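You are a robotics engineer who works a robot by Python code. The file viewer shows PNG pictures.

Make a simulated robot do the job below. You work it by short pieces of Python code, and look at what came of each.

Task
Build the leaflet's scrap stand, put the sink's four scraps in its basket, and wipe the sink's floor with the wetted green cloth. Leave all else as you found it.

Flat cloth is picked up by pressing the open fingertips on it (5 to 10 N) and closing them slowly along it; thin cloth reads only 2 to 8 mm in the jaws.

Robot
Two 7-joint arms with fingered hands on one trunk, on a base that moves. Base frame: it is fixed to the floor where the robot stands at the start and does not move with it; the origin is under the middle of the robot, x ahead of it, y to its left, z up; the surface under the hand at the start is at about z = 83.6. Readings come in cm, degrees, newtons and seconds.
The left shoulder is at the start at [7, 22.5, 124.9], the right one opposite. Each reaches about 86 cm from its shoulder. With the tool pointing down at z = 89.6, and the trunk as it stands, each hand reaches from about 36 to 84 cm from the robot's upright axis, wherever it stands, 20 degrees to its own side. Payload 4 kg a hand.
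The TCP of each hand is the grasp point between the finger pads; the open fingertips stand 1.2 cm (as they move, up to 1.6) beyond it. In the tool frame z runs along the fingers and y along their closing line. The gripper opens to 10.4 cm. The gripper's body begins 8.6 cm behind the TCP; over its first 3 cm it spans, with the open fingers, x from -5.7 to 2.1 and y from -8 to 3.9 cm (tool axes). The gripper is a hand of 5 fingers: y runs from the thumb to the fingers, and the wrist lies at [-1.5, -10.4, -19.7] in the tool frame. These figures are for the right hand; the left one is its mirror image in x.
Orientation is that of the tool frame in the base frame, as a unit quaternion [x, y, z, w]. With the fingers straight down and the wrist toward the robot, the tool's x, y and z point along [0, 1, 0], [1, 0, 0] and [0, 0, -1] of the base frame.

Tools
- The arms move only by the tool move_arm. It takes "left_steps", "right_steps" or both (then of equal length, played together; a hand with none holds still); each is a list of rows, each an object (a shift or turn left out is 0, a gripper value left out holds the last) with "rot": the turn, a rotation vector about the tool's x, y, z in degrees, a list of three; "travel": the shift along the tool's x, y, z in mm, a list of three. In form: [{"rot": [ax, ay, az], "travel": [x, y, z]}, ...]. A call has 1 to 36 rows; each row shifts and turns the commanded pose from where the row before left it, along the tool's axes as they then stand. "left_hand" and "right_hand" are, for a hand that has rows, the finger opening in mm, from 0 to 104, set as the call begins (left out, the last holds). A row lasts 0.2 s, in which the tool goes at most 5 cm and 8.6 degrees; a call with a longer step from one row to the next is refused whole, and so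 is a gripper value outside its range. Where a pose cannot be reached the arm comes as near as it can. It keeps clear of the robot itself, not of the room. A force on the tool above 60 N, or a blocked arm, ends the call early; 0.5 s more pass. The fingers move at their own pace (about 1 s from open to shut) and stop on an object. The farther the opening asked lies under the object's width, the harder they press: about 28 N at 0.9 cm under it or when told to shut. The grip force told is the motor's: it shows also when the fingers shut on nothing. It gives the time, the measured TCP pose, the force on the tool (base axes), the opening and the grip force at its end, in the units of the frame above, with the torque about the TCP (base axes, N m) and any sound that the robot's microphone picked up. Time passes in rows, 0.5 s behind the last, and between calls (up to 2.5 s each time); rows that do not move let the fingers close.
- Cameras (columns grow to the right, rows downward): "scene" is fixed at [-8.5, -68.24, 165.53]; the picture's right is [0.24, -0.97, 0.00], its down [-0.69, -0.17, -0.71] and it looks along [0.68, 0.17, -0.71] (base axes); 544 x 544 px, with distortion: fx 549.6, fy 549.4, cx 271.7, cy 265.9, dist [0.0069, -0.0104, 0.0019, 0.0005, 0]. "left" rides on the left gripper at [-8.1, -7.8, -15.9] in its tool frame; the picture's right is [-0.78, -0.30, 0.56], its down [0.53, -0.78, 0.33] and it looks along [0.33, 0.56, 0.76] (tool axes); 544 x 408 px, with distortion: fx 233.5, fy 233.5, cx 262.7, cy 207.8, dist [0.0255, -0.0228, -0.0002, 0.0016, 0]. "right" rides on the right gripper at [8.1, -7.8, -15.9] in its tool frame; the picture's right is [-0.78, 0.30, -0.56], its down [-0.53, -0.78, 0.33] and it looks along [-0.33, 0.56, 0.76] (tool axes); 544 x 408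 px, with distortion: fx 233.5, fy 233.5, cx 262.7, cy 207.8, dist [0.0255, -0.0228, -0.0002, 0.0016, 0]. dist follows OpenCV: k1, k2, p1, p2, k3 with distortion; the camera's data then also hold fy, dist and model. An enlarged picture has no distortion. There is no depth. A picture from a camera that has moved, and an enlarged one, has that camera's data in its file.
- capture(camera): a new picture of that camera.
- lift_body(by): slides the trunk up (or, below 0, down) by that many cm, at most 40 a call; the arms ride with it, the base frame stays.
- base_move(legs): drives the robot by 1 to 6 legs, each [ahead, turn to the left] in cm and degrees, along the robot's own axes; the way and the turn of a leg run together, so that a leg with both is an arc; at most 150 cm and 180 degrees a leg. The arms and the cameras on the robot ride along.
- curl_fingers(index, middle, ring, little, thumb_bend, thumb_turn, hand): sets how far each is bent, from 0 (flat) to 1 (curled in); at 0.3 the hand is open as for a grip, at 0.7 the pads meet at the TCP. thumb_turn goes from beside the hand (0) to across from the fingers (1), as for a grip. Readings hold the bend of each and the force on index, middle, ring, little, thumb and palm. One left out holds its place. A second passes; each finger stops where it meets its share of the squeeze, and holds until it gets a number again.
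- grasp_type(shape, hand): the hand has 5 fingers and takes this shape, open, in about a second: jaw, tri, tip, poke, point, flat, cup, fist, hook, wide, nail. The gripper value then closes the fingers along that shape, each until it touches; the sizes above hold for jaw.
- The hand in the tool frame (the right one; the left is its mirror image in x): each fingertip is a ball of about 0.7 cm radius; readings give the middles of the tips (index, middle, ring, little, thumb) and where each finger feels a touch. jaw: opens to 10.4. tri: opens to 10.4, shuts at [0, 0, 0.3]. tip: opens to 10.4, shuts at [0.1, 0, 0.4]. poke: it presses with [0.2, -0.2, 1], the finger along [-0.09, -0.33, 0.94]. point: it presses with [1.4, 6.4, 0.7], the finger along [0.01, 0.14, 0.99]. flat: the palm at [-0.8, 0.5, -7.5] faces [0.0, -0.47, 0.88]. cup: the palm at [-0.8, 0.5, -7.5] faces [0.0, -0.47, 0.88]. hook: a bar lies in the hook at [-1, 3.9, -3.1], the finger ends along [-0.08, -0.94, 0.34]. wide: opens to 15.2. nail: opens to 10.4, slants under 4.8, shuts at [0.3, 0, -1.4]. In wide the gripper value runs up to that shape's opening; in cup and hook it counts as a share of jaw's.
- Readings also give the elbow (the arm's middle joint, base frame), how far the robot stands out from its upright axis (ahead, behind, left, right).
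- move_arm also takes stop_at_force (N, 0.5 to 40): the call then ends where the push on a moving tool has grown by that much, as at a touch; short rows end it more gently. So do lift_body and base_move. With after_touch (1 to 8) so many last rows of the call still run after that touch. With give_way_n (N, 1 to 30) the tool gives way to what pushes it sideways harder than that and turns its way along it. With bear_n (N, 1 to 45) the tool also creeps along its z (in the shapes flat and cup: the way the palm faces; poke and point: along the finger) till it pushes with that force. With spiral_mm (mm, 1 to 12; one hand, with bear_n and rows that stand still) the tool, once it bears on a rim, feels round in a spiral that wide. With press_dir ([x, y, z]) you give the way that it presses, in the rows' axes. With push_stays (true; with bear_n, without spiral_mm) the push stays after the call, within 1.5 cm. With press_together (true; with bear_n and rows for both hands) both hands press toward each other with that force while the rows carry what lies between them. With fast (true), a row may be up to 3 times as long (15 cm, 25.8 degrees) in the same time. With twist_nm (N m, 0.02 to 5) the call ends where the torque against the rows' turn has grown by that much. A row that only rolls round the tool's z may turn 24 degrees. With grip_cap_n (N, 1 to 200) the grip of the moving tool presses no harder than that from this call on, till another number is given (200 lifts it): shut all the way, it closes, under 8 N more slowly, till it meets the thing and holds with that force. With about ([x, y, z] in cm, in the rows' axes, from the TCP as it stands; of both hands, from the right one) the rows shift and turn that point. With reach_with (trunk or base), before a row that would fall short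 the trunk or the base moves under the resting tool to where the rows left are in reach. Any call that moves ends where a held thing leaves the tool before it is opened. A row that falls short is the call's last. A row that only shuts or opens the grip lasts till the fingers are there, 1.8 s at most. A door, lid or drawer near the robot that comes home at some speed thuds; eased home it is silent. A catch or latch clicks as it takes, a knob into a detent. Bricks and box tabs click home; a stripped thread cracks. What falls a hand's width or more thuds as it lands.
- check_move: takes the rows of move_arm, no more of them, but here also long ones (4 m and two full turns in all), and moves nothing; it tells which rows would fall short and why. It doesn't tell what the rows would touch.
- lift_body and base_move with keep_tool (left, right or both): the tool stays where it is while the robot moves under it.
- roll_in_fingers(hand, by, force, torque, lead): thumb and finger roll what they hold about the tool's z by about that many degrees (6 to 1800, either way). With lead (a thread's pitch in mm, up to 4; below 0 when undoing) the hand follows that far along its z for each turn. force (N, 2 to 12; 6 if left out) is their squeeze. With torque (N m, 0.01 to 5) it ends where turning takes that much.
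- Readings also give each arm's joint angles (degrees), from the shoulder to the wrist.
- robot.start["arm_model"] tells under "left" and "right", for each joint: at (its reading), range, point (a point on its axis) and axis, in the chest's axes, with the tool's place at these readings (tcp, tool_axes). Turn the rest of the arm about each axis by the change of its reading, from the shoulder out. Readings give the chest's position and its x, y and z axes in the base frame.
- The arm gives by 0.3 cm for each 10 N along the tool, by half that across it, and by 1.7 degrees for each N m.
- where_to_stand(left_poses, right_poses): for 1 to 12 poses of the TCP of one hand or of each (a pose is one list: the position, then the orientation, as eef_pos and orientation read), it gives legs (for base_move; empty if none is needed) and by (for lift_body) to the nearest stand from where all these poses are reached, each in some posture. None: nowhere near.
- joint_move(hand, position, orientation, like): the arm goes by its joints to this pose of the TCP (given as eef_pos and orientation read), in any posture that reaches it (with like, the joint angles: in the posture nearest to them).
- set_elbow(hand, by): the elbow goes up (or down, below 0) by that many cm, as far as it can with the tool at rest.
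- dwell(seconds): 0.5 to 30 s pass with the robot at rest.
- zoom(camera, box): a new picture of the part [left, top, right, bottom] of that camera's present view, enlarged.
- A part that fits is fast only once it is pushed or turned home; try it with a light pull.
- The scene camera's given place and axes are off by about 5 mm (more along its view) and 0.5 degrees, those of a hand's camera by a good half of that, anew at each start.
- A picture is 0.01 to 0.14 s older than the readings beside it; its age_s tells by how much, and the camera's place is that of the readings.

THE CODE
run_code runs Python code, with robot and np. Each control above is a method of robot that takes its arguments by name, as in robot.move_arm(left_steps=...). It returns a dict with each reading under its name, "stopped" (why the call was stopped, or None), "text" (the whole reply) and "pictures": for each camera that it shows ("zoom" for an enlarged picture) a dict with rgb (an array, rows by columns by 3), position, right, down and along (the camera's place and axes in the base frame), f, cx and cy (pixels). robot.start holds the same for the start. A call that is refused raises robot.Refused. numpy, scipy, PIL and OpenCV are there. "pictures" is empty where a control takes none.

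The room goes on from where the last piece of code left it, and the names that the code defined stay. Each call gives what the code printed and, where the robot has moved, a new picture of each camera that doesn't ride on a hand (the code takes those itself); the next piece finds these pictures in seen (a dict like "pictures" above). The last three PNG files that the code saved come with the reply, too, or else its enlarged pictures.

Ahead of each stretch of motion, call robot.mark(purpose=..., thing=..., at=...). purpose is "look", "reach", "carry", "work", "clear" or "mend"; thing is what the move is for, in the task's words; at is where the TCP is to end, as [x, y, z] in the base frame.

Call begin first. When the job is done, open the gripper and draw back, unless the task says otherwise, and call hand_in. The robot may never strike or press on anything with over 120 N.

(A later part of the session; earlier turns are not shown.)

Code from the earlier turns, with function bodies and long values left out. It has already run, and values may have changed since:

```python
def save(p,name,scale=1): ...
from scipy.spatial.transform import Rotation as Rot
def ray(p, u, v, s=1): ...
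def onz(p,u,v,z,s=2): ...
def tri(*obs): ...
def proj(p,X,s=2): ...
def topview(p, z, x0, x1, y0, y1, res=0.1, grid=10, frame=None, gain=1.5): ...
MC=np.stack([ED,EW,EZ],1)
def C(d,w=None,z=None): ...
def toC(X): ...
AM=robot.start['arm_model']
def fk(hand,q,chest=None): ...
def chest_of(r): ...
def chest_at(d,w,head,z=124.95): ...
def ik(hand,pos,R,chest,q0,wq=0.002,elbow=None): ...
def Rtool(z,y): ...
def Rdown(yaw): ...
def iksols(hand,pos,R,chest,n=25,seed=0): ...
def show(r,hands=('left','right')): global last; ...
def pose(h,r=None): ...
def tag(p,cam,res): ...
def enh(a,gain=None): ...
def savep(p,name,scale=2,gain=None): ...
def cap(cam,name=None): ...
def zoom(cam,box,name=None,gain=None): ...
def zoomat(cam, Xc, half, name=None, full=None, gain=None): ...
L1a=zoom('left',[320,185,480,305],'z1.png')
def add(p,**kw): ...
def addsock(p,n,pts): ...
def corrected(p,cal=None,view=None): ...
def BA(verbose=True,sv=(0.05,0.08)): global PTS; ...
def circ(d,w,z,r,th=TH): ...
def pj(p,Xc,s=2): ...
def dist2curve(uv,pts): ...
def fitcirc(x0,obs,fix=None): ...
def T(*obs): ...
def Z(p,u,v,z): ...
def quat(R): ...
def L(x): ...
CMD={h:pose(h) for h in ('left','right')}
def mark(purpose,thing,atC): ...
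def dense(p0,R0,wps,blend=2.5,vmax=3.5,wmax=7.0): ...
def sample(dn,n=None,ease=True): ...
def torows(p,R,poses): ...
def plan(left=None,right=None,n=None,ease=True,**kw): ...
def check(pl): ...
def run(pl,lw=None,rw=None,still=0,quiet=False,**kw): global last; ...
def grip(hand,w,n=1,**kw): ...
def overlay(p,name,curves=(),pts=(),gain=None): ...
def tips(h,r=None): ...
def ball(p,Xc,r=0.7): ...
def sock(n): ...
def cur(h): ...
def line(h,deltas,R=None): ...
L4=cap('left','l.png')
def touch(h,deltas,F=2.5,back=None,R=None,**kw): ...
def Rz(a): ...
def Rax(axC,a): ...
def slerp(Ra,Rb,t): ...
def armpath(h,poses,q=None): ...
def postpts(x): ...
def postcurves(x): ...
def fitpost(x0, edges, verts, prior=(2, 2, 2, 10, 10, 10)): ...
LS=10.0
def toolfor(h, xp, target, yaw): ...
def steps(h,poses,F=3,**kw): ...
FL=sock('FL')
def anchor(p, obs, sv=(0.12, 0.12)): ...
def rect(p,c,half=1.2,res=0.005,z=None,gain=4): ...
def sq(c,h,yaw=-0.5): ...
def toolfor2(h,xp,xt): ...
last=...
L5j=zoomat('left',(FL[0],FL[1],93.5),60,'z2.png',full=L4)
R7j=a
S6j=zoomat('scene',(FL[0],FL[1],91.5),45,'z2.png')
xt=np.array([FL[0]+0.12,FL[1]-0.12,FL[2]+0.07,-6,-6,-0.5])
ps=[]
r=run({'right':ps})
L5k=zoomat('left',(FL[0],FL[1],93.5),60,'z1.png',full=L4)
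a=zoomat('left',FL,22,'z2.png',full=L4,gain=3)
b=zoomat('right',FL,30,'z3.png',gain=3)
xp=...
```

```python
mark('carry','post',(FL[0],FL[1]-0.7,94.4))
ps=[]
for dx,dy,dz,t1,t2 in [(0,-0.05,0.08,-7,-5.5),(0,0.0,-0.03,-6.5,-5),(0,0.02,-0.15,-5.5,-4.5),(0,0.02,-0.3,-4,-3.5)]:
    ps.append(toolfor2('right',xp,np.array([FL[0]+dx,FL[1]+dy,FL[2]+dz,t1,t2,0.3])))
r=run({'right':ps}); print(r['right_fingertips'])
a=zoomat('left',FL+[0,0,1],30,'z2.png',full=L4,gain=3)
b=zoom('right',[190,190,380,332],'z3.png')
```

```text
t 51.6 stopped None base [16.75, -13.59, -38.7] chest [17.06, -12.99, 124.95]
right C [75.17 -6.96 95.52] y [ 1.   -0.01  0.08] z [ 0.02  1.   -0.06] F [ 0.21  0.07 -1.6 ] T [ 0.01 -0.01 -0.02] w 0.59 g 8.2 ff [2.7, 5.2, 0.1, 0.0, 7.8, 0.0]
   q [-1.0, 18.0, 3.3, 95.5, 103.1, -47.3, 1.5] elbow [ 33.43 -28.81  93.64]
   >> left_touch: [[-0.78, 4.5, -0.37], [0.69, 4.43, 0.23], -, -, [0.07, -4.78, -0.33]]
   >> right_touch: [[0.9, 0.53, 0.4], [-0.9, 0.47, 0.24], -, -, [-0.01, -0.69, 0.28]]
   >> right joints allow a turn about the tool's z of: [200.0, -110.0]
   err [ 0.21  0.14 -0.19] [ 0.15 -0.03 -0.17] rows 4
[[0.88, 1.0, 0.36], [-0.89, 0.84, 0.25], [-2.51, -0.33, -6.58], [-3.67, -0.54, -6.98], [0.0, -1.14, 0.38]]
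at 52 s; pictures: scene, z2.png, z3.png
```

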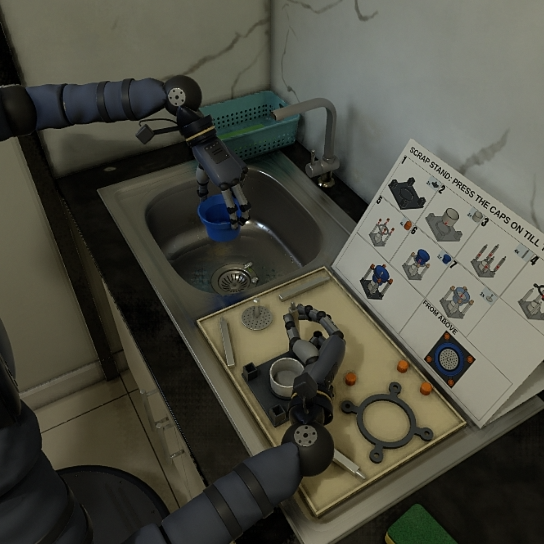

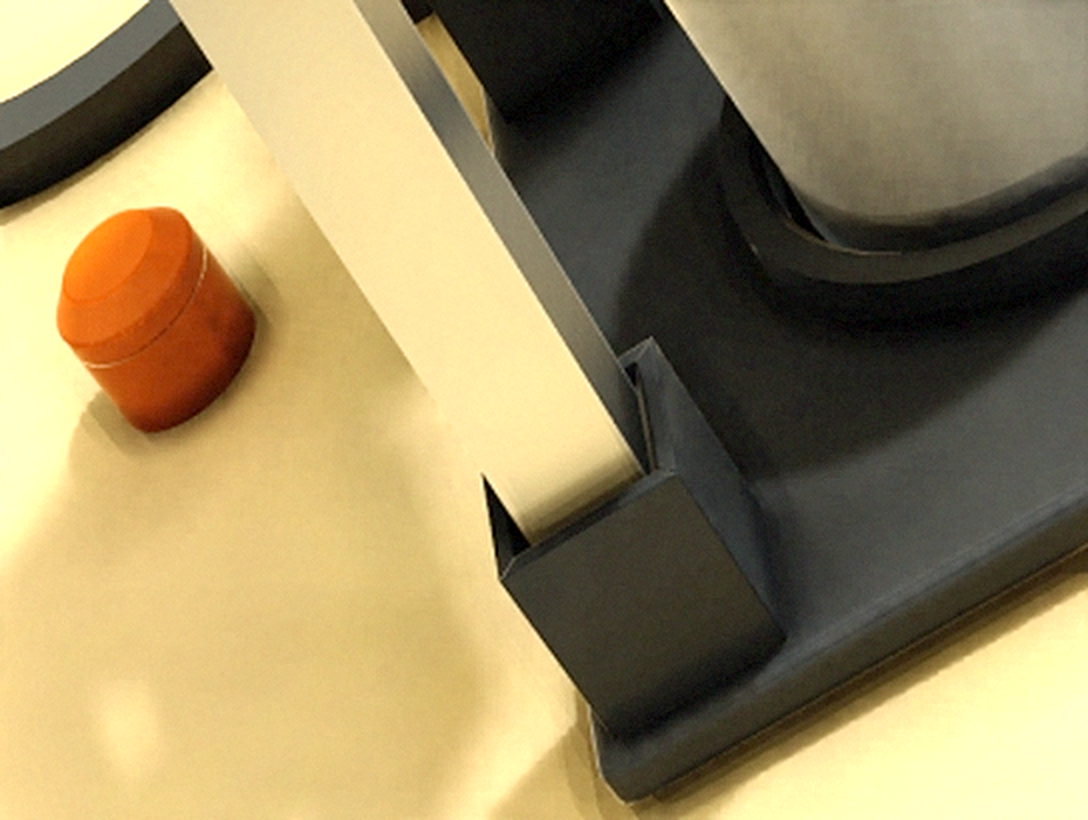

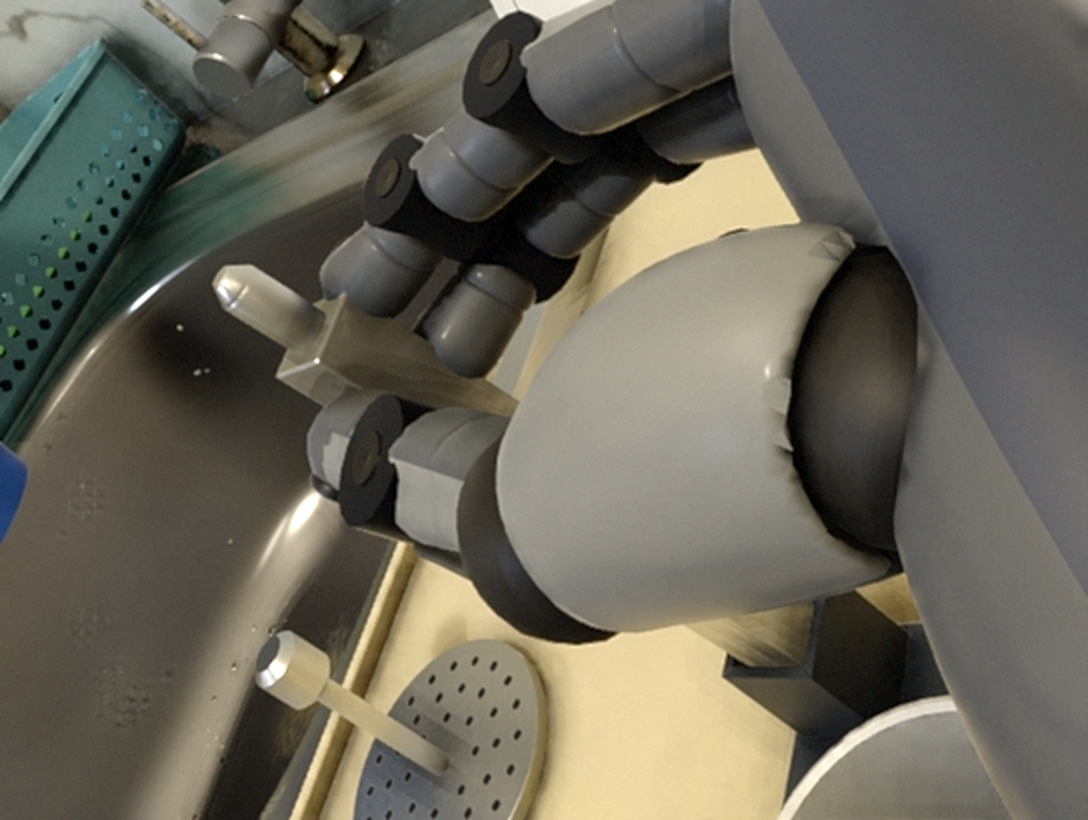

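```python
xc=np.array([FL[0],FL[1]+0.02,FL[2]-0.3,-4,-3.5,0.3])
ps=[toolfor2('right',xc,np.array([FL[0],FL[1],FL[2]+dz,t1,t2,0])) for dz,t1,t2 in [(-0.45,-2,-1.8),(-0.65,-0.5,-0.5),(-1.0,0,0),(-1.4,0,0),(-1.75,0,0),(-2.0,0,0),(-2.2,0,0),(-2.35,0,0),(-2.5,0,0)]]
r=steps('right',ps,F=4); print(r['right_fingertips'])
a=zoomat('left',FL+[0,0,4],60,'z2.png',full=L4)
```

```text
t 54.1 stopped stopped in row 9 (right hand): the force on the tool changed by as much as was asked; the commanded pose now lies on the row's line, as far along as the tool got base [16.75, -13.59, -38.7] chest [17.02, -12.97, 124.95]
right C [75.5  -7.65 93.65] y [ 1.   -0.02  0.02] z [0.02 1.   0.01] F [ 0.21 -0.21  1.5 ] T [ 0.01 -0.01  0.02] w 0.59 g 8.2 ff [2.9, 5.4, 0.0, 0.1, 8.2, 0.0]
   q [-0.2, 16.3, 4.3, 89.9, 106.5, -49.5, 0.0] elbow [ 33.85 -27.75  93.43]
   >> left_touch: [[-0.83, 4.44, -0.31], [0.82, 4.41, 0.3], -, -, [-0.01, -4.72, -0.32]]
   >> right_touch: [[0.92, 0.65, 0.46], [-0.79, 0.45, 0.22], -, -, [-0.06, -0.72, 0.39]]
   >> right joints allow a turn about the tool's z of: [170.0, -90.0]
   >> stopped in row 9 (right hand): the force on the tool changed by as much as was asked; the commanded pose now lies on the row's line, as far along as the tool got
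   cmd [75.5  -7.74 93.65]
[[0.84, 1.01, 0.42], [-0.99, 0.95, 0.22], [-2.51, -0.33, -6.58], [-3.67, -0.54, -6.98], [0.0, -1.14, 0.38]]
at 54 s; pictures: scene, z2.png
```

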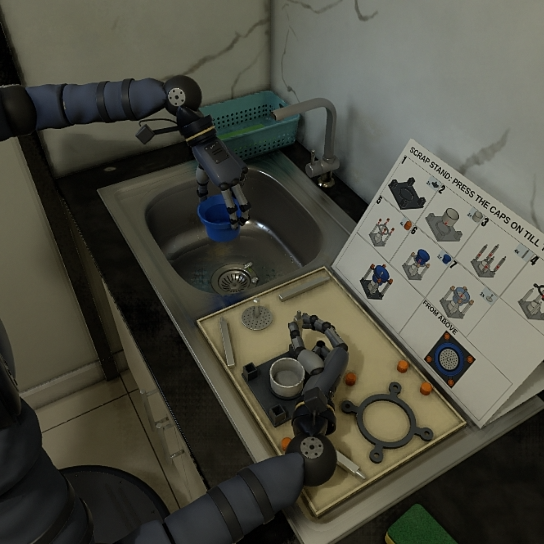

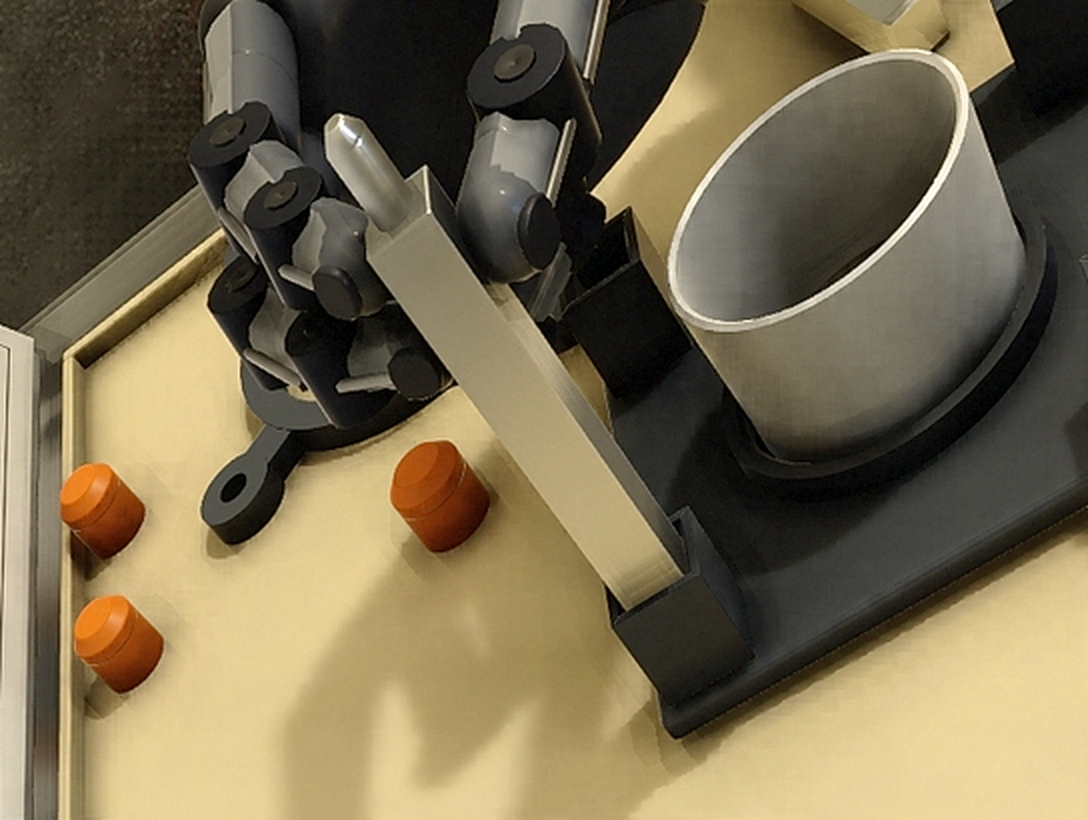

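```python
def hand_spheres(h,w=3.0):
    o=w/2+0.7; S=[]
    for x in (0.85,-0.85):
        S+=[(x,o,0.4,0.8,'tip'),(x,0.55*o+1.8,-1.3,0.95,'fing'),(x,0.4*o+2.6,-3.6,1.05,'fing'),(x,0.2*o+2.3,-6,1.1,'fing')]
    S+=[(0,-o,0.3,0.85,'tip'),(0,-0.75*o-1.6,-1.6,1.1,'thumb'),(0,-0.45*o-3.0,-4.5,1.4,'thumb'),(0,-0.2*o-4.3,-7.5,2.0,'thumb')]
    S+=[(-2.8,2.3,-4,1.1,'ring'),(-4.6,1.8,-4.6,1.1,'little'),(-2.7,-0.2,-4.3,1,'ring'),(-4,-0.4,-4.9,1,'little')]
    S+=[(-1.5,-0.3,-9.8,3.0,'palm'),(0.3,1.2,-8.5,2,'palm'),(-3.9,0.8,-8,1.9,'palm'),(-1.5,-3.3,-11.5,3.7,'palm'),(-1.5,-6.3,-14.2,4.7,'flange'),(-1.5,-10.4,-19.7,4.8,'wrist'),(8.4,-8.4,-16.7,2.4,'cam'),(4.5,-8.4,-16.7,1.2,'cam')]
    P_=np.array([s[:4] for s in S],float)
    if h=='left': P_[:,0]*=-1
    return P_,[s[4] for s in S]
def sd_box(X,lo,hi):
    q=np.maximum(np.array(lo)-X,X-np.array(hi)); return np.linalg.norm(np.maximum(q,0),axis=1)+np.minimum(q.max(1),0)
def sd_cap(X,a,b,r):
    a=np.array(a,float);b=np.array(b,float);t=np.clip((X-a)@(b-a)/((b-a)@(b-a)),0,1); return np.linalg.norm(X-a-np.outer(t,b-a),axis=1)-r
def sd_cyl(X,c,r,z0,z1):
    q=np.stack([np.linalg.norm(X[:,:2]-c,axis=1)-r,np.maximum(z0-X[:,2],X[:,2]-z1)],1); return np.linalg.norm(np.maximum(q,0),axis=1)+np.minimum(q.max(1),0)
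def sd_counter(X):
    q=np.abs(X[:,:2]-[82.5,31.8])-np.array([17.5-8,19-8]); rr=np.linalg.norm(np.maximum(q,0),axis=1)+np.minimum(q.max(1),0)-8
    top=sd_box(X,(51.3,-200,0),(200,200,84.0)); hole=np.where(X[:,2]>84,np.hypot(np.maximum(-rr,0),X[:,2]-84),np.minimum(-rr,X[:,2]-64.5))
    return np.where(rr<0,hole,top)
def sd_leaf(X):
    u=np.array([15.6,0,25.8]); Ln=np.linalg.norm(u); u/=Ln; n=np.array([-u[2],0,u[0]]); Y=X-[93.7,0,84.5]
    return sd_box(np.stack([Y@u,Y[:,1],Y@n],1),(0,-34,-3),(Ln,8.2,0))
OB={'counter':sd_counter,'leaflet':sd_leaf,'backwall':lambda X:112-X[:,0],'sidewall':lambda X:68-X[:,1],
'cup':lambda X:sd_cyl(X,[70.7,-11.44],2.9,84,88.6),'sieve':lambda X:sd_cap(X,(73.7,4.2,84),(73.7,4.2,89),0.6),
'sockets':lambda X:np.min([sd_box(X,sock_[:3]-[.9,.9,3],sock_[:3]+[.9,.9,0]) for sock_ in SOCK.values()],0),
'lid':lambda X:sd_cyl(X,[59.5,-43.5],7,83,90),
'tap':lambda X:np.minimum(np.minimum(sd_cap(X,(109.3,33.5,84),(109.3,33.5,105),1.9),sd_cap(X,(109,33.5,106.7),(96,33.5,106.7),1.4)),sd_cap(X,(105.5,33.5,89),(105.5,33.5,94),1.7)),
'teal':lambda X:sd_box(X,(87,50,84),(112,68,92))}
SOCK={n:sock(n) for n in ('NL','FL','FR','NR')}
def addpost(n): OB['post'+n]=lambda X,s=SOCK[n].copy():sd_cap(X,(s[0],s[1],86),(s[0],s[1],95.9),0.8)
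def body(h,p,R,q,w,ch):
    P_,nm=hand_spheres(h,w); X=toC(p+P_[:,:3]@R.T); rad=list(P_[:,3]); nm=list(nm)
    pts=toC(fk(h,q,ch)[2]); ex=[]
    for t in np.linspace(0.15,1,7): ex.append(pts[5]+(pts[3]-pts[5])*t); rad.append(4.8+0.9*t); nm.append('forearm')
    for t in np.linspace(0.2,0.8,4): ex.append(pts[3]+(pts[1]-pts[3])*t); rad.append(6); nm.append('upper')
    return np.vstack([X,ex]),np.array(rad),nm,pts
def clear(h,poses,w=3.0,held=None,q=None,ch=None,skip=(),show_q=False,lim=2.0,other=True):
    ch=ch or chest_of(last); q=np.array(q if q is not None else last[h+'_joint angles']); worst={}
    oh='left' if h=='right' else 'right'; Xo,ro,no,_=body(oh,*pose(oh),last[oh+'_joint angles'],last[oh+'_width'],chest_of(last))
    lo,hi=np.array(AM[h]['range']).T
    for i,(p,R) in enumerate(poses):
        q,ep,er=ik(h,p,R,ch,q,wq=0.01); X,rad,nm,pts=body(h,p,R,q,w,ch)
        if held is not None:
            H=np.array(held); X=np.vstack([X,toC(p+H[:,:3]@R.T)]); rad=np.r_[rad,H[:,3]]; nm=nm+['held']*len(H)
        ds={k:f(X)-rad for k,f in OB.items() if k not in skip}
        if other: ds['other']=(np.linalg.norm(X[:,None]-Xo[None],axis=2)-ro[None]).min(1)-rad
        for k,dv in ds.items():
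            for j in np.where(dv<lim)[0]:
                key=(k,nm[j])
                if key not in worst or dv[j]<worst[key][0]: worst[key]=(round(float(dv[j]),1),i)
        if show_q and (i%show_q==0 or i==len(poses)-1): print(i,toC(p).round(1),q.round(0),round(ep,1),round(er,1),'elb',pts[3].round(0))
    print('clearances<%g:'%lim,worst); return q
addpost('FL')
zt=85.3
bs=(Z(L1a,205,343,zt)+Z(L1a,252,325,zt))/2; bb=(Z(L1a,379,758,zt)+Z(L1a,435,741,zt))/2; print('B',bs,bb,'rim',Z(L1a,93,300,84.65),Z(L1a,298,810,84.65))
aB=bs-bb; aB/=np.linalg.norm(aB); gB=bs-2.0*aB; yawB=90+np.degrees(np.arctan2(aB[1],aB[0])); print(gB,yawB)
RB_=Rax((0,1,0),3)@Rdown(yawB); print(toC(RB_[:,2]))
R0_=CMD['right'][1]
pl=plan(right=[((75.6,-10.8,95),R0_),((77,-12,100),slerp(R0_,Rdown(30),0.35)),((84,-3,101),Rdown(55)),((gB[0],gB[1]-0.2,93),RB_),((gB[0],gB[1]-0.2,87.5),RB_)]); check(pl)
clear('right',pl['right'],3.2,show_q=4)
```

```text
B [89.87  5.63 85.3 ] [80.04  5.81 85.3 ] rim [92.32  8.47 84.65] [79.56  8.55 84.65]
[87.87  5.67 85.3 ] 88.91952625644615
[-0.05  0.   -1.  ]
every row is in reach
right fingertips at the last pose, as now bent (base frame): [[66.2, -56.9, 87.1], [67.4, -58.2, 87.1], [67.8, -60.5, 93.9], [68.5, -61.5, 94.3], [65.2, -59.0, 87.1]]
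0 [75.5 -8.7 94.1] [ -0.  17.   5.  90. 107. -51.   0.] 0.0 0.0 elb [ 34. -28.  94.]
4 [ 76.5 -11.6  98.3] [  5.  32.   2.  98.  95. -53.  11.] 0.0 0.0 elb [ 37. -36.  97.]
8 [ 78.5 -10.  100.2] [ 21.  38. -10.  99.  83. -61.  10.] 0.0 0.0 elb [ 44. -38. 101.]
12 [ 81.2  -6.6 100.6] [ 38.  35. -24.  94.  72. -71.   0.] 0.0 0.0 elb [ 51. -35. 105.]
16 [ 83.8  -3.2 100.9] [ 52.  29. -37.  87.  62. -79. -11.] 0.0 0.0 elb [ 57. -31. 108.]
20 [86.8  3.2 95.1] [ 60.  14. -42.  56.  72. -78. -49.] 0.0 0.0 elb [ 60. -22. 110.]
24 [87.9  5.5 87.5] [ 66.   1. -42.  22.  75. -74. -76.] 0.0 0.0 elb [ 61. -14. 113.]
clearances<2: {('cup', 'little'): (1.5, 0), ('sockets', 'palm'): (1.2, 0), ('postFL', 'tip'): (0.9, 0)}
at 54 s; pictures: scene
```

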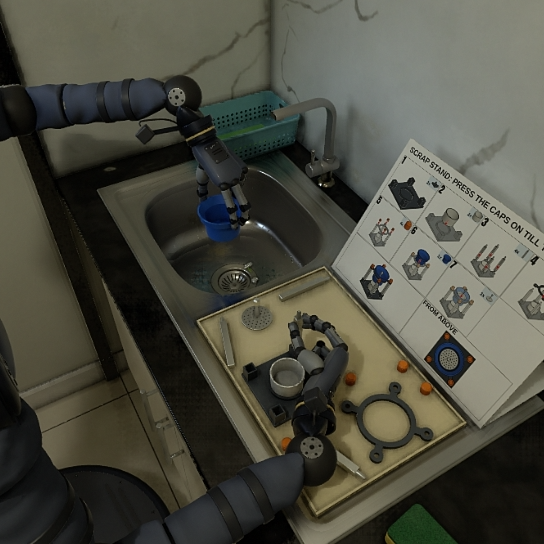

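```python
pl=plan(right=[((75.6,-10.8,95),R0_),((77,-12,100),slerp(R0_,Rdown(30),0.35)),((84,-3,101),Rdown(55)),((gB[0],gB[1]-0.1,93),RB_),((gB[0],gB[1]-0.1,85.3),RB_)]); check(pl)
clear('right',pl['right'][-3:],2.4,show_q=1,q=[60,14,-42,56,72,-78,-49])
```

```text
every row is in reach
right fingertips at the last pose, as now bent (base frame): [[66.3, -56.9, 84.9], [67.5, -58.1, 84.9], [67.9, -60.5, 91.7], [68.6, -61.5, 92.0], [65.3, -59.0, 84.8]]
0 [87.9  5.6 88.7] [ 65.   2. -42.  27.  74. -75. -72.] 0.0 0.2 elb [ 61. -15. 112.]
1 [87.9  5.6 86.2] [ 67.  -1. -41.  16.  75. -72. -79.] 0.0 0.1 elb [ 61. -13. 113.]
2 [87.9  5.6 85.3] [ 68.  -3. -41.  10.  76. -70. -83.] 0.1 0.2 elb [ 61. -12. 114.]
clearances<2: {('counter', 'tip'): (0.1, 2), ('counter', 'fing'): (1.6, 2), ('counter', 'thumb'): (1.8, 2)}
at 54 s; pictures: scene
```

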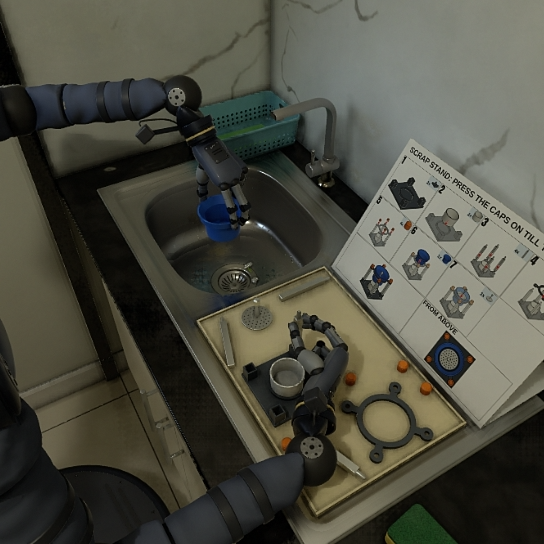

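```python
mark('clear','post',(75.6,-10.8,95))
r=grip('right',30,quiet=True)
mark('reach','post',(gB[0],gB[1],85.4))
pl=plan(right=[((75.6,-10.8,95),R0_),((77,-12,100),slerp(R0_,Rdown(30),0.35)),((84,-3,101),Rdown(55)),((gB[0],gB[1]-0.1,95),RB_),((gB[0],gB[1]-0.1,92),RB_)])
r=run(pl,rw=25)
r=robot.lift_body(by=-4); show(r)
for h in CMD: CMD[h]=(CMD[h][0]+[0,0,-4],CMD[h][1])
R8=zoom('right',[150,150,370,330]); tp=tips('right')
overlay(R8,'z1.png',[ball(R8,tp[i]) for i in (0,1,4)],[bs,bb,gB])
L6=cap('left'); a=zoomat('left',(76,-9,90),70,'z2.png',full=L6)
```

```text
t 61.0 stopped None base [16.75, -13.59, -38.7] chest [17.07, -12.98, 124.95]
right C [87.96  5.65 91.91] y [ 0.02  1.   -0.  ] z [-0.05  0.   -1.  ] F [1.27 0.14 0.5 ] T [ 0.01  0.04 -0.01] w 2.62 g 0.2 ff [0.0, 0.0, 0.0, 0.0, 0.0, 0.1]
   q [66.0, 4.6, -43.2, 33.1, 75.5, -77.7, -67.0] elbow [ 61.48 -16.69 112.94]
   >> left_touch: [[-0.8, 4.39, -0.37], [0.75, 4.37, 0.25], -, -, [0.04, -4.76, -0.2]]
   >> right joints allow a turn about the tool's z of: [150.0, 0.0]
   err [ 0.09  0.08 -0.09] [ 0.03 -0.02 -0.23] rows 24
t 62.1 stopped None base [16.75, -13.59, -38.7] chest [17.01, -12.93, 121.22]
left C [75.99 21.91 92.89] y [ 0.26 -0.97  0.  ] z [ 0. -0. -1.] F [-0.28  0.57  0.7 ] T [-0.   -0.01  0.  ] w 8.66 g 9.2 ff [6.0, 2.8, 0.1, 0.0, 8.5, 0.0]
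   q [63.4, 38.6, -63.6, 84.2, 94.2, -68.9, -45.4] elbow [ 47.97  47.66 109.78]
right C [87.86  5.61 88.11] y [ 0.02  1.   -0.  ] z [-0.05  0.   -1.  ] F [-0.78  0.35  0.3 ] T [0.03 0.01 0.05] w 2.62 g 0.0 ff [0.0, 0.1, 0.0, 0.0, 0.0, 0.0]
   q [65.9, 4.6, -43.7, 32.8, 75.9, -77.3, -67.2] elbow [ 61.57 -16.55 109.  ]
   >> left_touch: [[-0.81, 4.42, -0.28], [0.75, 4.33, 0.28], -, -, [-0.05, -4.76, -0.23]]
at 62 s; pictures: scene, z1.png, z2.png
```

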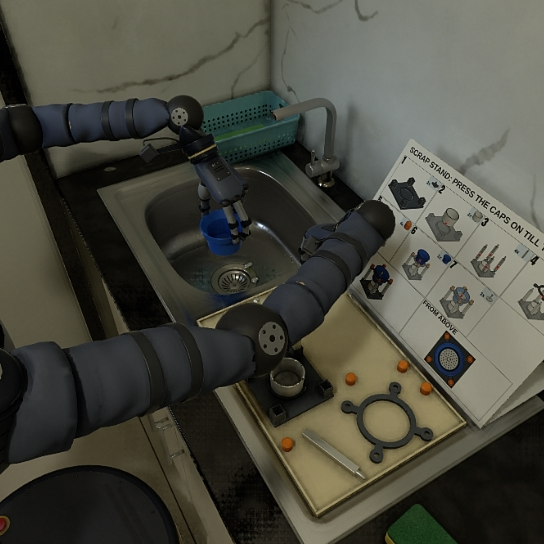

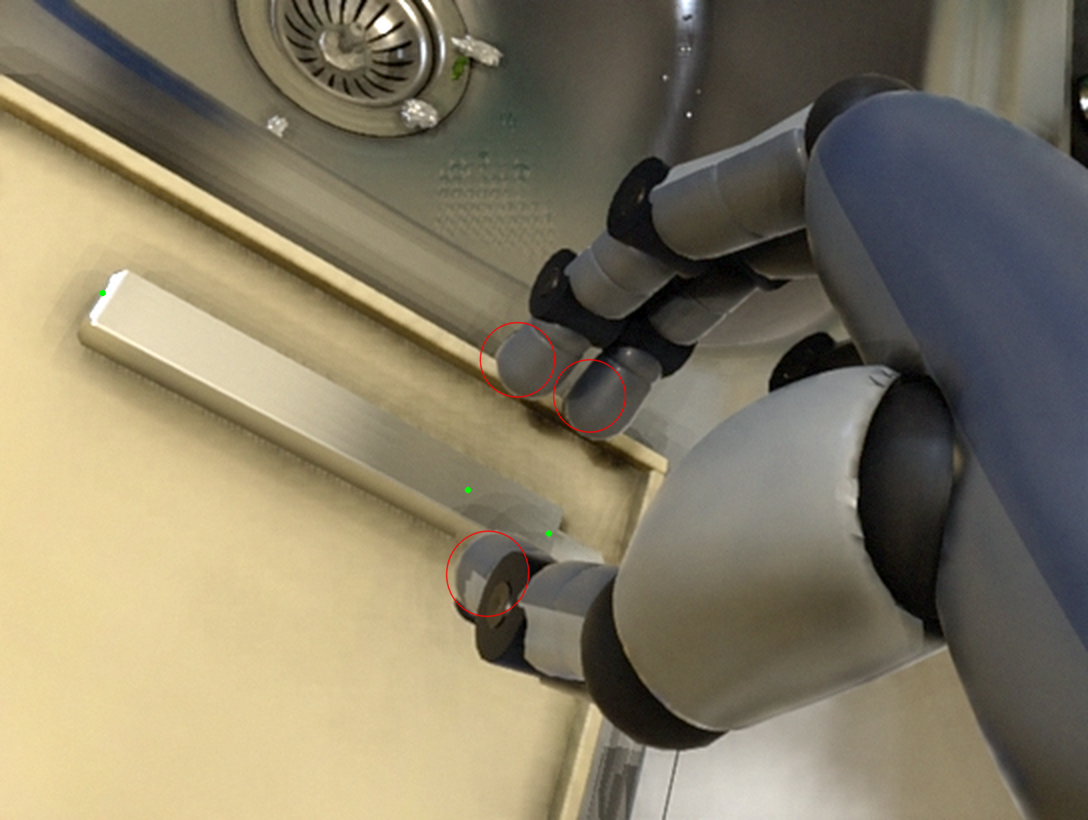

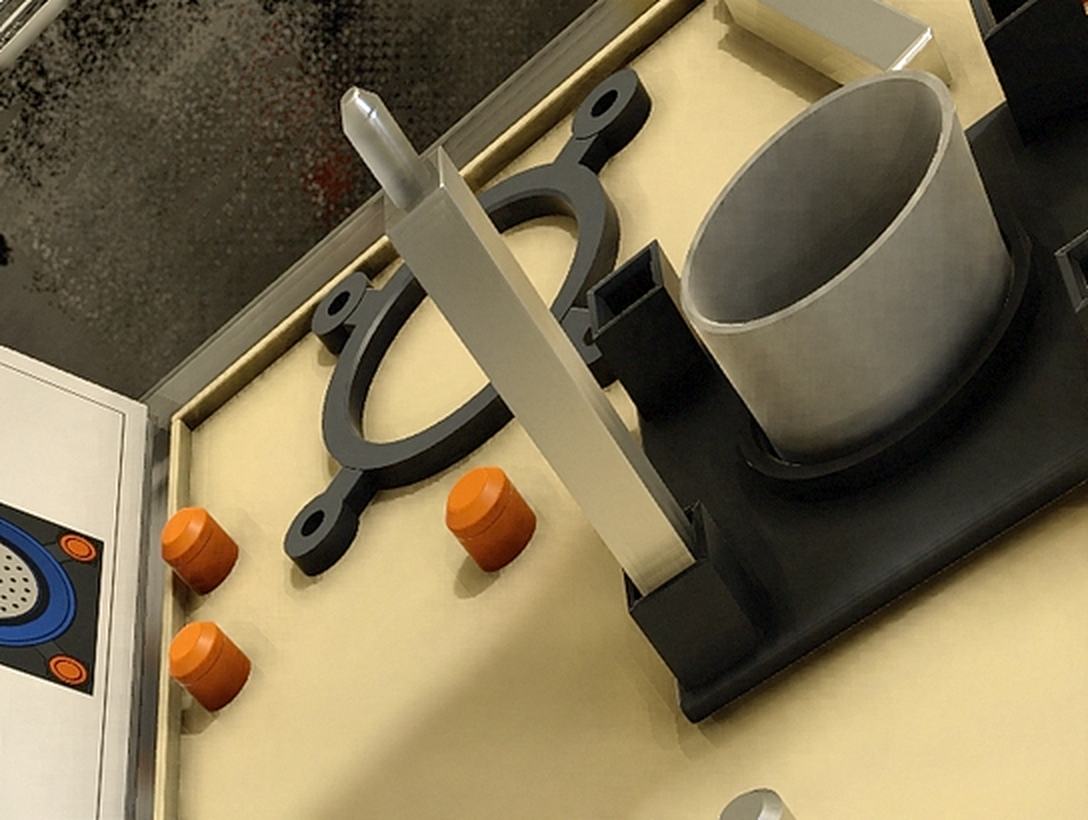

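```python
r=touch('right',[(0,0,-1.2),(0,0,-0.8),(0,0,-0.4),(0,0,-0.2),(0,0,-0.15),(0,0,-0.1)],F=2)
r=grip('right',0,n=4,grip_cap_n=8); print(r['right_fingertips'])
R8b=zoom('right',[150,150,370,330],'z1.png')
```

```text
t 64.3 stopped stopped in row 6 (right hand): the force on the tool changed by as much as was asked; the commanded pose now lies on the row's line, as far along as the tool got base [16.75, -13.59, -38.7] chest [17.02, -12.94, 121.21]
right C [87.93  5.64 85.46] y [ 0.02  1.   -0.  ] z [-0.05  0.   -1.  ] F [-0.99 -1.98  0.8 ] T [ 0.02 -0.01 -0.03] w 2.59 g 0.1 ff [0.0, 1.6, 0.0, 0.1, 0.1, 0.0]
   q [65.6, 2.6, -43.2, 26.9, 75.7, -74.8, -71.7] elbow [ 61.14 -15.1  108.79]
   >> left_touch: [[-0.82, 4.39, -0.33], [0.81, 4.43, 0.26], -, -, [0.05, -4.63, -0.2]]
   >> right_touch: [-, [-1.17, 2.12, 0.9], -, -, -]
   >> right joints allow a turn about the tool's z of: [150.0, 0.0]
   >> stopped in row 6 (right hand): the force on the tool changed by as much as was asked; the commanded pose now lies on the row's line, as far along as the tool got
   cmd [87.87  5.57 85.46]
t 66.2 stopped None base [16.75, -13.59, -38.7] chest [17.05, -12.95, 121.21]
right C [87.87  5.59 85.42] y [ 0.02  1.   -0.  ] z [-0.05  0.   -1.  ] F [ 0.07 -0.49  0.8 ] T [-0.01 -0.01  0.  ] w 0.71 g 7.5 ff [3.9, 5.0, 0.0, 0.0, 8.4, 0.1]
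   q [65.3, 2.9, -43.2, 27.6, 75.7, -75.0, -71.3] elbow [ 61.14 -15.5  108.92]
   >> left_touch: [[-0.83, 4.42, -0.32], [0.88, 4.4, 0.29], -, -, [0.11, -4.71, -0.23]]
   >> right_touch: [[0.94, 0.42, 0.39], [-0.88, 0.49, 0.32], -, -, [0.05, -0.74, 0.35]]
   >> right joints allow a turn about the tool's z of: [150.0, 0.0]
   err [-0.01  0.02 -0.04] [ 0.03 -0.02 -0.33] rows 4
[[0.84, 1.03, 0.4], [-0.93, 0.9, 0.38], [-2.5, -0.72, -6.03], [-3.59, -0.79, -6.72], [-0.01, -1.26, 0.32]]
at 66 s; pictures: scene, z1.png
```

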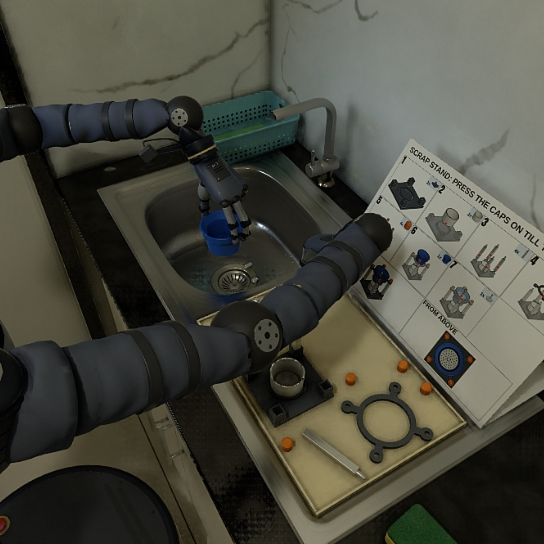

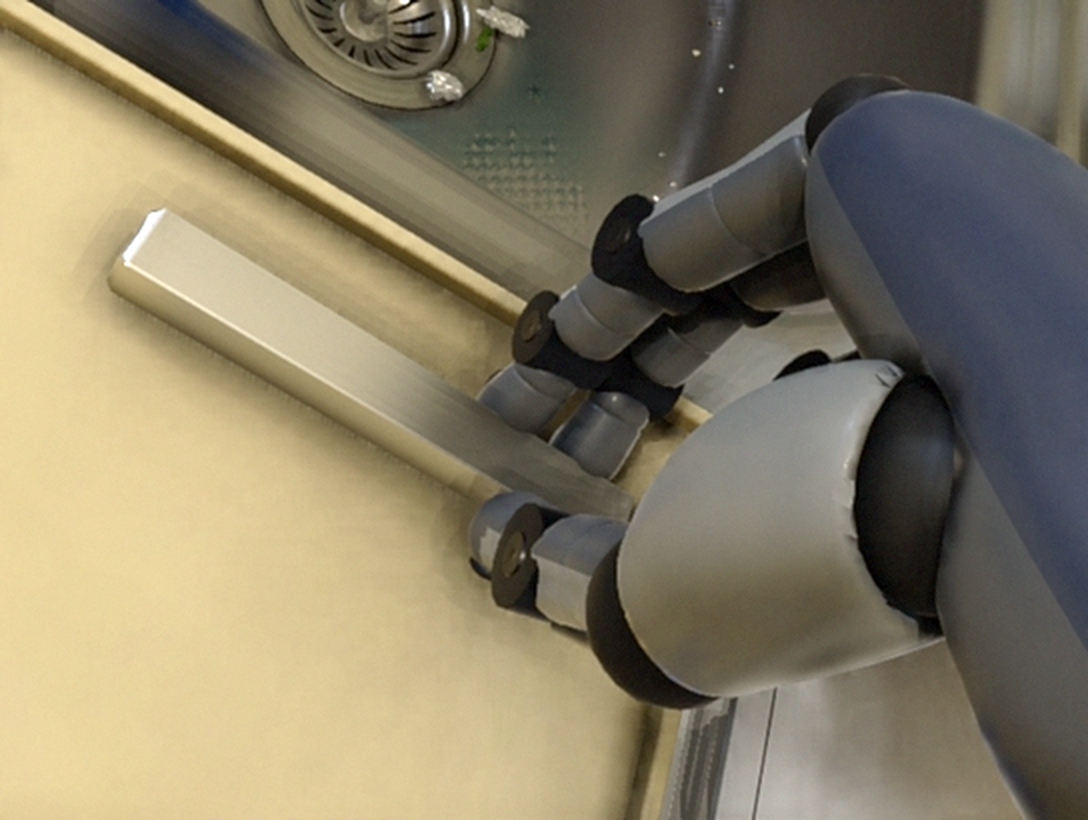

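```python
def inhand(h,bottomC,axisC,upC):
    # frame of a lying post: z along the axis; returns (pos,R) in the commanded tool frame
    p,R=CMD[h]; z=C(axisC); z/=np.linalg.norm(z); x=C(upC); x=x-z*(x@z); x/=np.linalg.norm(x)
    Rp=np.stack([x,np.cross(z,x),z],1); return R.T@(C(bottomC)-p),R.T@Rp
def place(ih,xt):
    Rd=MC@Rot.from_rotvec(np.radians(xt[3:6])).as_matrix(); R=Rd@ih[1].T; return toC(C(xt[:3])-R@ih[0]),R
def heldpost(ih): return [(*(ih[0]+ih[1][:,2]*s),0.8) for s in (0.5,3,5.5,8,11)]
ih=inhand('right',(79.9,5.75,84.7),aB,(0,0,-1))   # post's local +d axis is the side that now faces down
FR_=SOCK['FR']
pt,Rt=place(ih,np.array([FR_[0],FR_[1],88.3,0,3,-0.5])); print(ih[0],pt,toC(Rt[:,1]),toC(Rt[:,2]))
R0_=CMD['right'][1]
pl=plan(right=[((87.8,5.3,90),R0_),((86,-8,95),slerp(R0_,Rt,0.1)),((82,-16,98),slerp(R0_,Rt,0.55)),(pt+[0.3,0,1.5],Rt),(pt,Rt)]); check(pl)
clear('right',pl['right'],0.7,held=heldpost(ih),show_q=3,lim=3)
print('final'); pt2,Rt2=place(ih,np.array([FR_[0],FR_[1],86.0,0,2,-0.5])); clear('right',[(C(pt2),Rt2)],0.7,q=[-19,14,21,117,93,-39,-159],show_q=1,lim=3)
```

```text
[7.92 0.03 1.18] [ 74.95 -16.17  96.3 ] [ 0.01  1.   -0.  ] [ 0.99 -0.01 -0.1 ]
every row is in reach
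right fingertips at the last pose, as now bent (base frame): [[42.5, -63.8, 95.3], [42.6, -64.1, 97.1], [37.0, -60.7, 99.4], [36.6, -60.4, 100.5], [40.9, -65.4, 96.2]]
0 [87.9  5.5 86.5] [ 65.   4. -43.  30.  76. -76. -70.] 0.0 0.0 elb [ 61. -16. 109.]
3 [87.  -0.9 92.3] [ 61.  18. -41.  56.  76. -83. -61.] 0.0 0.0 elb [ 60. -24. 107.]
6 [85.4 -9.1 95.4] [ 54.  33. -36.  77.  78. -82. -61.] 0.0 0.0 elb [ 56. -33. 106.]
9 [ 83.3 -13.3  97. ] [ 39.  45. -29. 100.  73. -67. -64.] 0.0 0.0 elb [ 50. -39. 104.]
12 [ 80.7 -16.   98. ] [ 18.  55. -19. 116.  64. -46. -69.] 0.0 0.0 elb [ 42. -44. 103.]
15 [ 77.1 -16.1  97.9] [ -6.  53.  -9. 125.  47. -23. -76.] 0.0 0.0 elb [ 34. -45. 101.]
18 [ 75.  -16.2  96.3] [-15.  50.  -8. 124.  40.  -7. -83.] 0.0 0.0 elb [ 30. -44. 100.]
clearances<3: {('counter', 'tip'): (1.3, 0), ('counter', 'fing'): (2.8, 0), ('counter', 'held'): (1.0, 0), ('leaflet', 'held'): (2.3, 0), ('postFL', 'held'): (1.8, 5), ('sockets', 'held'): (1.0, 18), ('cup', 'held'): (2.9, 18)}
final
0 [ 74.8 -16.2  94. ] [ -15.   12.   13.  121.   77.  -41. -144.] 0.0 0.1 elb [ 25. -26.  90.]
clearances<3: {('counter', 'cam'): (0.7, 0)}
at 66 s; pictures: scene
```

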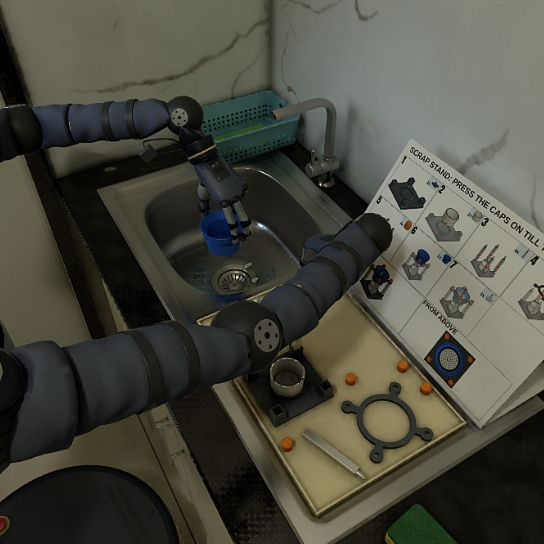

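```python
mark('carry','post',(74.8,-16.2,94))
pl=plan(right=[((87.6,5.3,90),R0_),((87,-8,95.5),slerp(R0_,Rt,0.08)),((82.5,-16,98),slerp(R0_,Rt,0.55)),(pt+[0.3,0,1.5],Rt),(pt-[0,0,0.3],Rt)])
r=run(pl,still=1); print(r['right_fingertips'])
Rb=zoom('right',[110,140,330,305],'z1.png')
Sb=zoomat('scene',(FR_[0],FR_[1],91.5),45,'z2.png')
Lb=zoomat('left',(FR_[0],FR_[1],92),55,'z3.png',full=L6)
```

```text
t 70.6 stopped None base [16.75, -13.59, -38.7] chest [17.11, -13.0, 121.15]
right C [ 74.86 -16.21  95.8 ] y [ 0.01  1.   -0.01] z [ 0.99 -0.01 -0.1 ] F [ 0.49 -0.35 -0.9 ] T [-0.02 -0.02 -0.01] w 0.71 g 8.0 ff [3.9, 4.3, 0.0, 0.1, 8.1, 0.0]
   q [-15.6, 50.2, -9.2, 124.1, 32.7, -6.5, -75.9] elbow [ 29.9  -44.11  99.89]
   >> left_touch: [[-0.8, 4.44, -0.28], [0.85, 4.39, 0.45], -, -, [0.15, -4.74, -0.17]]
   >> right_touch: [[0.89, 0.47, 0.36], [-0.87, 0.41, 0.38], -, -, [0.0, -0.7, 0.26]]
   >> right joints allow a turn about the tool's z of: [170.0, -160.0]
   err [-0.09 -0.04 -0.2 ] [-0.29 -0.05 -0.19] rows 20
[[0.84, 1.03, 0.4], [-0.93, 0.9, 0.38], [-2.5, -0.45, -6.51], [-3.72, -0.56, -6.98], [-0.01, -1.26, 0.32]]
at 71 s; pictures: scene, z1.png, z2.png, z3.png
```

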